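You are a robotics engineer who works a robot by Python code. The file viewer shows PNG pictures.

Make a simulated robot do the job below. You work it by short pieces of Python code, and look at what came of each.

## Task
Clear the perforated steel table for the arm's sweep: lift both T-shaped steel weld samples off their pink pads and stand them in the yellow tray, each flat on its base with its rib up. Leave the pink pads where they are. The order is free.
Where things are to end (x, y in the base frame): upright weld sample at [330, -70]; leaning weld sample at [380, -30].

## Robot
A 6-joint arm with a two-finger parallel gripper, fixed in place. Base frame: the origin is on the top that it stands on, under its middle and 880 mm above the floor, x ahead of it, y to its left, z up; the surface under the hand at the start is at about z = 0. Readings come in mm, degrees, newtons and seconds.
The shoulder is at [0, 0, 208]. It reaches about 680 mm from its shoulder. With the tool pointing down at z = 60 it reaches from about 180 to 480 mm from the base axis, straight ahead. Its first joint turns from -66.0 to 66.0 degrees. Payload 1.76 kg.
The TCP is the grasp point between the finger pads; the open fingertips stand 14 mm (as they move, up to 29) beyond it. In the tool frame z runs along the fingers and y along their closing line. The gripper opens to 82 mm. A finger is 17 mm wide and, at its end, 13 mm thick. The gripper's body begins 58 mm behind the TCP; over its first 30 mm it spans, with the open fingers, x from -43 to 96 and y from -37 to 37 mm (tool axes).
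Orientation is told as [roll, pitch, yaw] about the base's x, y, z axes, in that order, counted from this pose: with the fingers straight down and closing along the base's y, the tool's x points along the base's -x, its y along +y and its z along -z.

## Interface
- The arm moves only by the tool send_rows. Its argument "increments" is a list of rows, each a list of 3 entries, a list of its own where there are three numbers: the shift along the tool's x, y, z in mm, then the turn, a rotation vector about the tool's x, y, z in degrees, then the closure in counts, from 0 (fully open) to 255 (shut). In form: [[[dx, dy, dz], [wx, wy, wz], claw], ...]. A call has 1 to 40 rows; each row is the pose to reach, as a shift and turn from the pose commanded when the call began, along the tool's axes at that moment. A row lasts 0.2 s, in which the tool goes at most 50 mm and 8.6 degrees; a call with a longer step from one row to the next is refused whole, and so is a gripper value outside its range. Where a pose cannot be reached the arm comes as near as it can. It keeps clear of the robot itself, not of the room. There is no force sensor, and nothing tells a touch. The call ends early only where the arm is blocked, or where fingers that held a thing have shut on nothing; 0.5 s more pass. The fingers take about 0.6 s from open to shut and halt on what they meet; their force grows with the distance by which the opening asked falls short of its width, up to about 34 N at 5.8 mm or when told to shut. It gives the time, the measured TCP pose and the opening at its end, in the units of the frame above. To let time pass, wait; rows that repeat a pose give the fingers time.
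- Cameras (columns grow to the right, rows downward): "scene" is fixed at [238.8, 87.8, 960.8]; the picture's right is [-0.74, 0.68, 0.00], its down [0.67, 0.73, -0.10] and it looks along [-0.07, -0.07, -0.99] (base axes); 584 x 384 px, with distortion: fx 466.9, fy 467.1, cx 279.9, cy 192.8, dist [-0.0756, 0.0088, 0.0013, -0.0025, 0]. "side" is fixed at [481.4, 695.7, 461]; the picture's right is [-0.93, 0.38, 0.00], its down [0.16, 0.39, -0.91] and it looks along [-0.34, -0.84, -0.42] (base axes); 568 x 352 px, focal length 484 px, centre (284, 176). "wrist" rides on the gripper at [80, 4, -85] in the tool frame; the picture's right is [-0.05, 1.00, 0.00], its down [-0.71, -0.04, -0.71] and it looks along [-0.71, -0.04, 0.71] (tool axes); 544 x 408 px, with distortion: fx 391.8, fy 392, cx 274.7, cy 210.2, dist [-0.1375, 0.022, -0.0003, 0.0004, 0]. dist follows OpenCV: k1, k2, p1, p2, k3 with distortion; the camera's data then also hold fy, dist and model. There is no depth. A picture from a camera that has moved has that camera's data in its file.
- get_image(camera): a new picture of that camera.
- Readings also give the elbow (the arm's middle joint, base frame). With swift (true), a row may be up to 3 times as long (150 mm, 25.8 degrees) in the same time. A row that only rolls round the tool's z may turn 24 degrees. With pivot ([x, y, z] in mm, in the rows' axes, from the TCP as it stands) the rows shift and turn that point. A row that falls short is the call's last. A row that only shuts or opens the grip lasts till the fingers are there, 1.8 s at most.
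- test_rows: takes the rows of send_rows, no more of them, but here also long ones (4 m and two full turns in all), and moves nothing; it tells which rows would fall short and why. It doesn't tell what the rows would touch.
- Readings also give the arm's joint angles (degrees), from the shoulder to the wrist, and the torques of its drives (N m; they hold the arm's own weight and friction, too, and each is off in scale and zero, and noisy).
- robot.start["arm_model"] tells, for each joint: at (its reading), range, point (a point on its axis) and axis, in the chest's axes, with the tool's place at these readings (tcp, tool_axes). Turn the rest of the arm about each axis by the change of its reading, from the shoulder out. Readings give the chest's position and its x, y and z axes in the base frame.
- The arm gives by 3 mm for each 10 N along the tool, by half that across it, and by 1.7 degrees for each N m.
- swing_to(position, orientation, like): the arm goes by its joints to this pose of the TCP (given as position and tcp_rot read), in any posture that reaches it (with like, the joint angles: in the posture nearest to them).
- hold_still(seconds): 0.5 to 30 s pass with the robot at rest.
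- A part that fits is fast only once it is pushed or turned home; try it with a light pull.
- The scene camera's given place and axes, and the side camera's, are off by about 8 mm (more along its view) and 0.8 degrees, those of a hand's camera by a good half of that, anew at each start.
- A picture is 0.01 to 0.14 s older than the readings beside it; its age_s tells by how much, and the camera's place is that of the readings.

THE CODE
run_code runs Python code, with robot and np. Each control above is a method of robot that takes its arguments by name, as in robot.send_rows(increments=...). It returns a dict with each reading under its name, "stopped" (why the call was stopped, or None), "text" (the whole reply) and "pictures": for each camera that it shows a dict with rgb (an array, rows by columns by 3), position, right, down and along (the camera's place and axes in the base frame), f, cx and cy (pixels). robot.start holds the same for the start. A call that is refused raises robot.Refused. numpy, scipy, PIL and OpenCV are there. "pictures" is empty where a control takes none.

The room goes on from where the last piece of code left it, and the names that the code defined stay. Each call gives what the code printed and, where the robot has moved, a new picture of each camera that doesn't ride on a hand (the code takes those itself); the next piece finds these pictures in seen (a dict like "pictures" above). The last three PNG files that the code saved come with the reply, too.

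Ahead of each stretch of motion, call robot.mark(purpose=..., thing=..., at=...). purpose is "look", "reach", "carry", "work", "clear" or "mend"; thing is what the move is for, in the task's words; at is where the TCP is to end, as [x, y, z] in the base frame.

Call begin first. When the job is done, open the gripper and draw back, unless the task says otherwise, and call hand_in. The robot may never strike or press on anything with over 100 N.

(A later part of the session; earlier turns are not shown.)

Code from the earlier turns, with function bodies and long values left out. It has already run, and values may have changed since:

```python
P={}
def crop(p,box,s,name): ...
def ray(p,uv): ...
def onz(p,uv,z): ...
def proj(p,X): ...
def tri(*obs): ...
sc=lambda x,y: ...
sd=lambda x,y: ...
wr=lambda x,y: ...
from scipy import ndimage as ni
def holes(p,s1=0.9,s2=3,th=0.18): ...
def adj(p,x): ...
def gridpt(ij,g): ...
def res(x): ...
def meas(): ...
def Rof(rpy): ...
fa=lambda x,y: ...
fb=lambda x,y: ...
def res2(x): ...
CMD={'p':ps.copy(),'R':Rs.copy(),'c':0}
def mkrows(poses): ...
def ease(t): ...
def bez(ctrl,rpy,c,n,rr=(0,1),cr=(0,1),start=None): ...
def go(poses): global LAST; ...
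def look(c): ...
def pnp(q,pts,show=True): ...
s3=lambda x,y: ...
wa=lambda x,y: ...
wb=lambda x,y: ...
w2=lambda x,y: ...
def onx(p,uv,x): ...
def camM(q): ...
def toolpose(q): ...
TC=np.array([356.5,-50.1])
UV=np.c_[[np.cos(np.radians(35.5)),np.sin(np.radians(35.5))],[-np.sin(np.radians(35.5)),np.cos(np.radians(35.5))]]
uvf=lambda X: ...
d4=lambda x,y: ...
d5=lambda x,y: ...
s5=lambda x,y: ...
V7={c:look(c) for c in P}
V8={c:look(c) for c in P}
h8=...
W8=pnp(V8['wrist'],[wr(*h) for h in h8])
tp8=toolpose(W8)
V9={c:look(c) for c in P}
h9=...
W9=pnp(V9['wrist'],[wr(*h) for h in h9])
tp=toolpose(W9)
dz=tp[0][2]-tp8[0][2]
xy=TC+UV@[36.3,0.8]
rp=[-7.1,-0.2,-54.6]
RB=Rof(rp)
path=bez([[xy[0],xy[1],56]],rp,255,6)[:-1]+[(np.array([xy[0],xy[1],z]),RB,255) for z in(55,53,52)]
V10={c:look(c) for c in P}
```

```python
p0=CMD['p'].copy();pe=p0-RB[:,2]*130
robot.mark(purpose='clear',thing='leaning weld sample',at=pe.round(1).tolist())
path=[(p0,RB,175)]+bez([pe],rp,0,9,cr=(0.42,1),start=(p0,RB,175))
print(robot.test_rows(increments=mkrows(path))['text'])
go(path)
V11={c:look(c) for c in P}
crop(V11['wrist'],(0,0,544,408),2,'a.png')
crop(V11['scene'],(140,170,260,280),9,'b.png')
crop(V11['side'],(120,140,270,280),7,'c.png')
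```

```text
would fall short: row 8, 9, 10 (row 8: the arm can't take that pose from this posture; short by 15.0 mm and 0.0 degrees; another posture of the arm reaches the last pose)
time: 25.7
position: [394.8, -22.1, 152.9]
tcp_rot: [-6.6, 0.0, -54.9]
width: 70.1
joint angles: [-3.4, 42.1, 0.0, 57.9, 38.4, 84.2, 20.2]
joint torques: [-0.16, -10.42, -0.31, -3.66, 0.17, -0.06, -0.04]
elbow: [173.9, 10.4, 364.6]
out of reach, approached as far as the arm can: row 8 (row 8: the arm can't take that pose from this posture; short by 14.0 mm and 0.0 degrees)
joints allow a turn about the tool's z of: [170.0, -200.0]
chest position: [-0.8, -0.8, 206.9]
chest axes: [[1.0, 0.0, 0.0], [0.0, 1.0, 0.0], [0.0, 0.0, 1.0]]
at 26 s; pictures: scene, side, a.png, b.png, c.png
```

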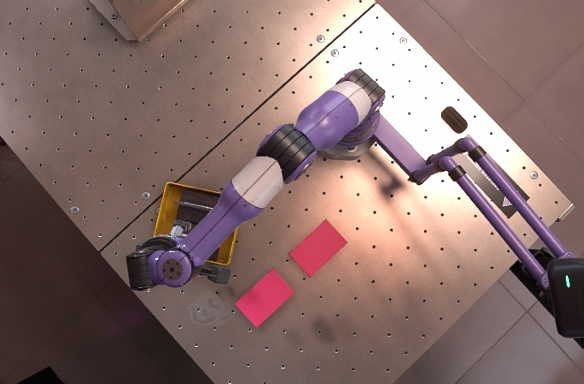

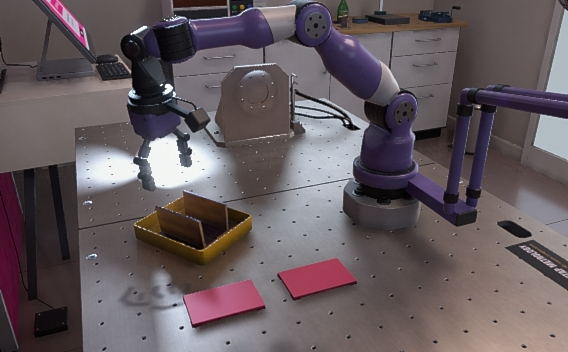

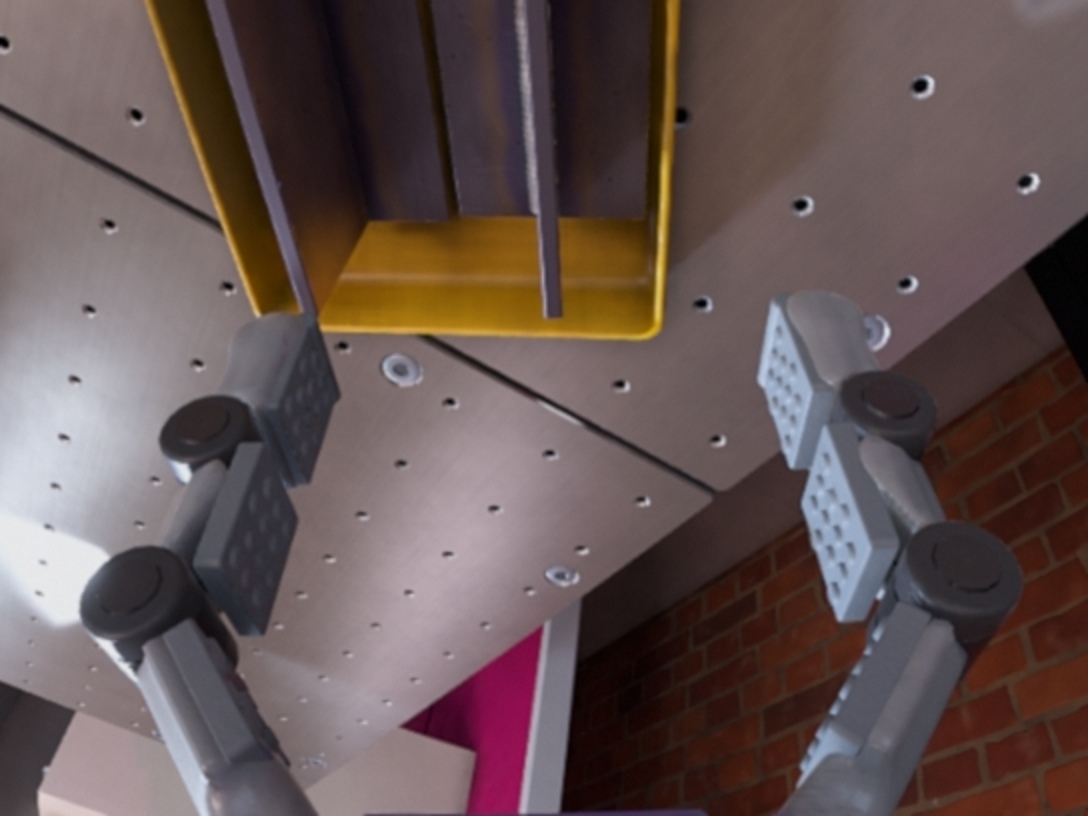

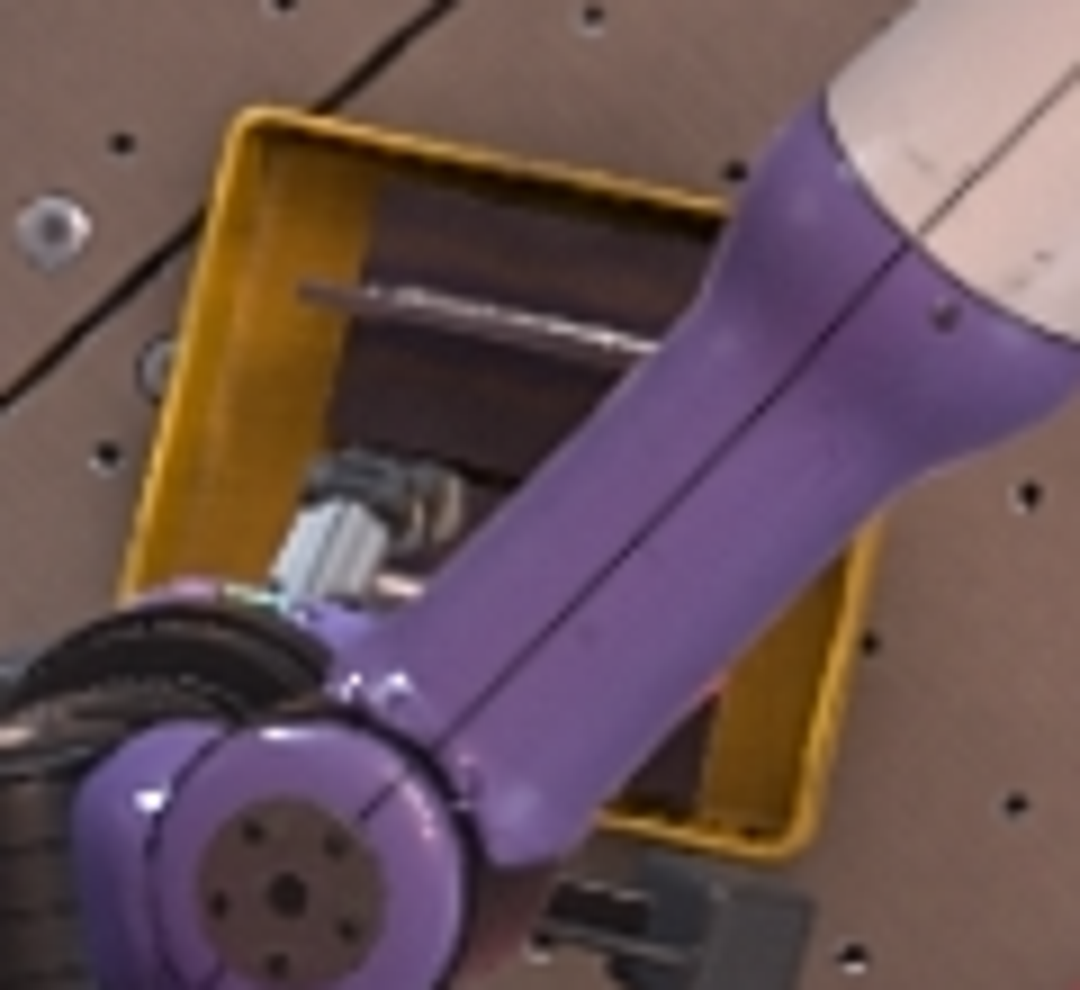

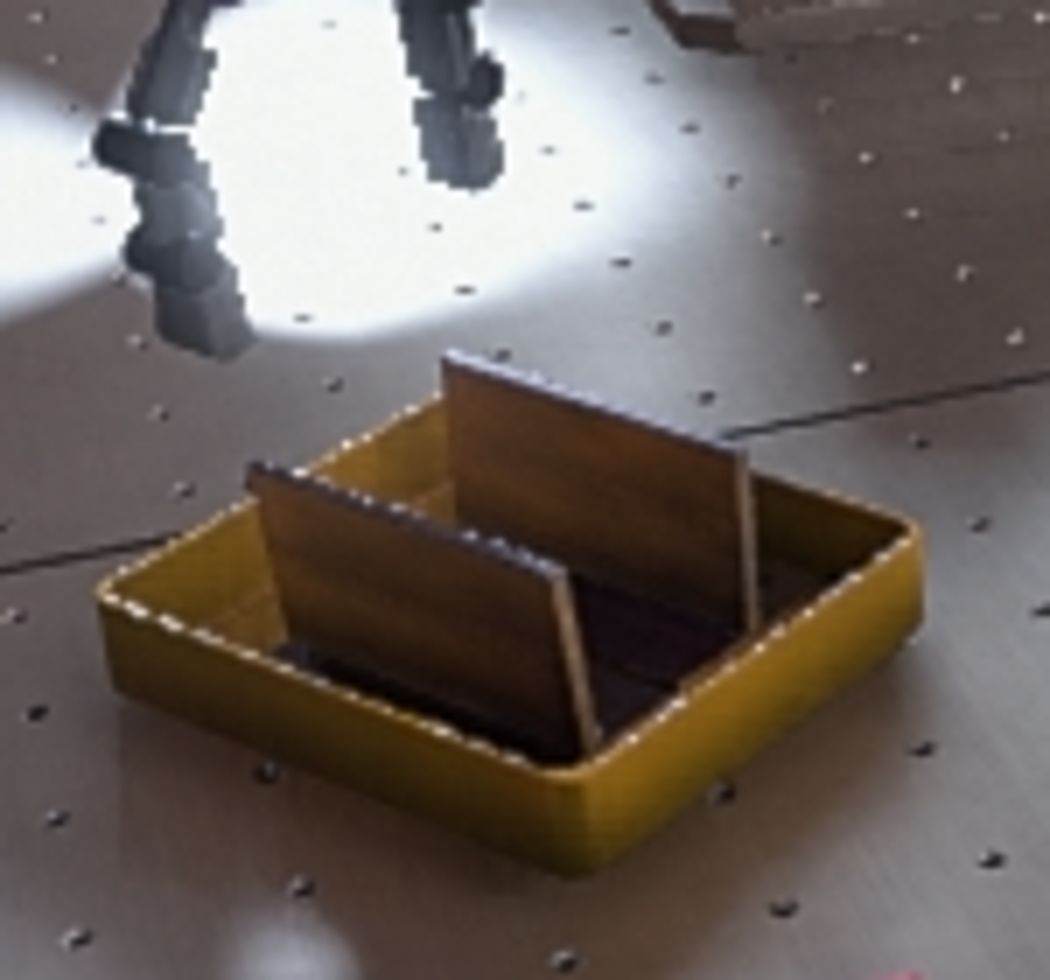

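```python
h11=[(136,116),(109,226),(89,311),(228,288),(197,364),(343,347),(450,403),(621,385),(702,303),(802,205),(922,86),(1028,183),(907,284),(717,440),(550,455),(402,464),(495,509),(643,501),(582,550)]
W11=pnp(V11['wrist'],[wr(*h) for h in h11])
a=onz(W11,wr(459,215),8);b=onz(W11,wr(645,218),8)
print('leaning centre',(a+b)[:2]/2+UV[:,1]*49)
print('upright centre',np.mean([onz(V7['scene'],s3(*u),8) for u in[(375,182),(805,268),(752,523),(326,433)]],0))
print('rib tops',tri((W11,wr(553,317)),(V11['side'],d5(257,466))),tri((W9,wr(278,464)),(V11['side'],d5(451,355))))
def padc(q,box):
    x0,y0,x1,y1=box;I=q['rgb'][y0:y1,x0:x1].astype(float);m=(I[...,0]>2*I[...,1])&(I[...,0]>140)
    l,n=ni.label(m);k=1+np.argmax(ni.sum(m,l,range(1,n+1)));v,u=ni.center_of_mass(l==k);return onz(q,(u+x0,v+y0),6)
print('pads',padc(V11['scene'],(285,212,355,282)),padc(V11['scene'],(230,262,300,332)))
```

```text
pnp [ 0.4  -1.69  2.99  0.42  0.08 -0.07] rms px 0.6344409397901631 mean off [-0.41  0.96]
leaning centre [381.45 -30.22]
upright centre [331.39 -67.31   8.  ]
rib tops (array([415.4, -67.4,  60. ]), [0.1, 0.1]) (array([ 358.7, -109.9,   59.7]), [0.0, 0.0])
pads [212.39 151.49   6.  ] [359.53 151.77   6.  ]
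at 26 s; pictures: none, as the robot has not moved
```

Request:
hand_in()

```text
Handed in.
```

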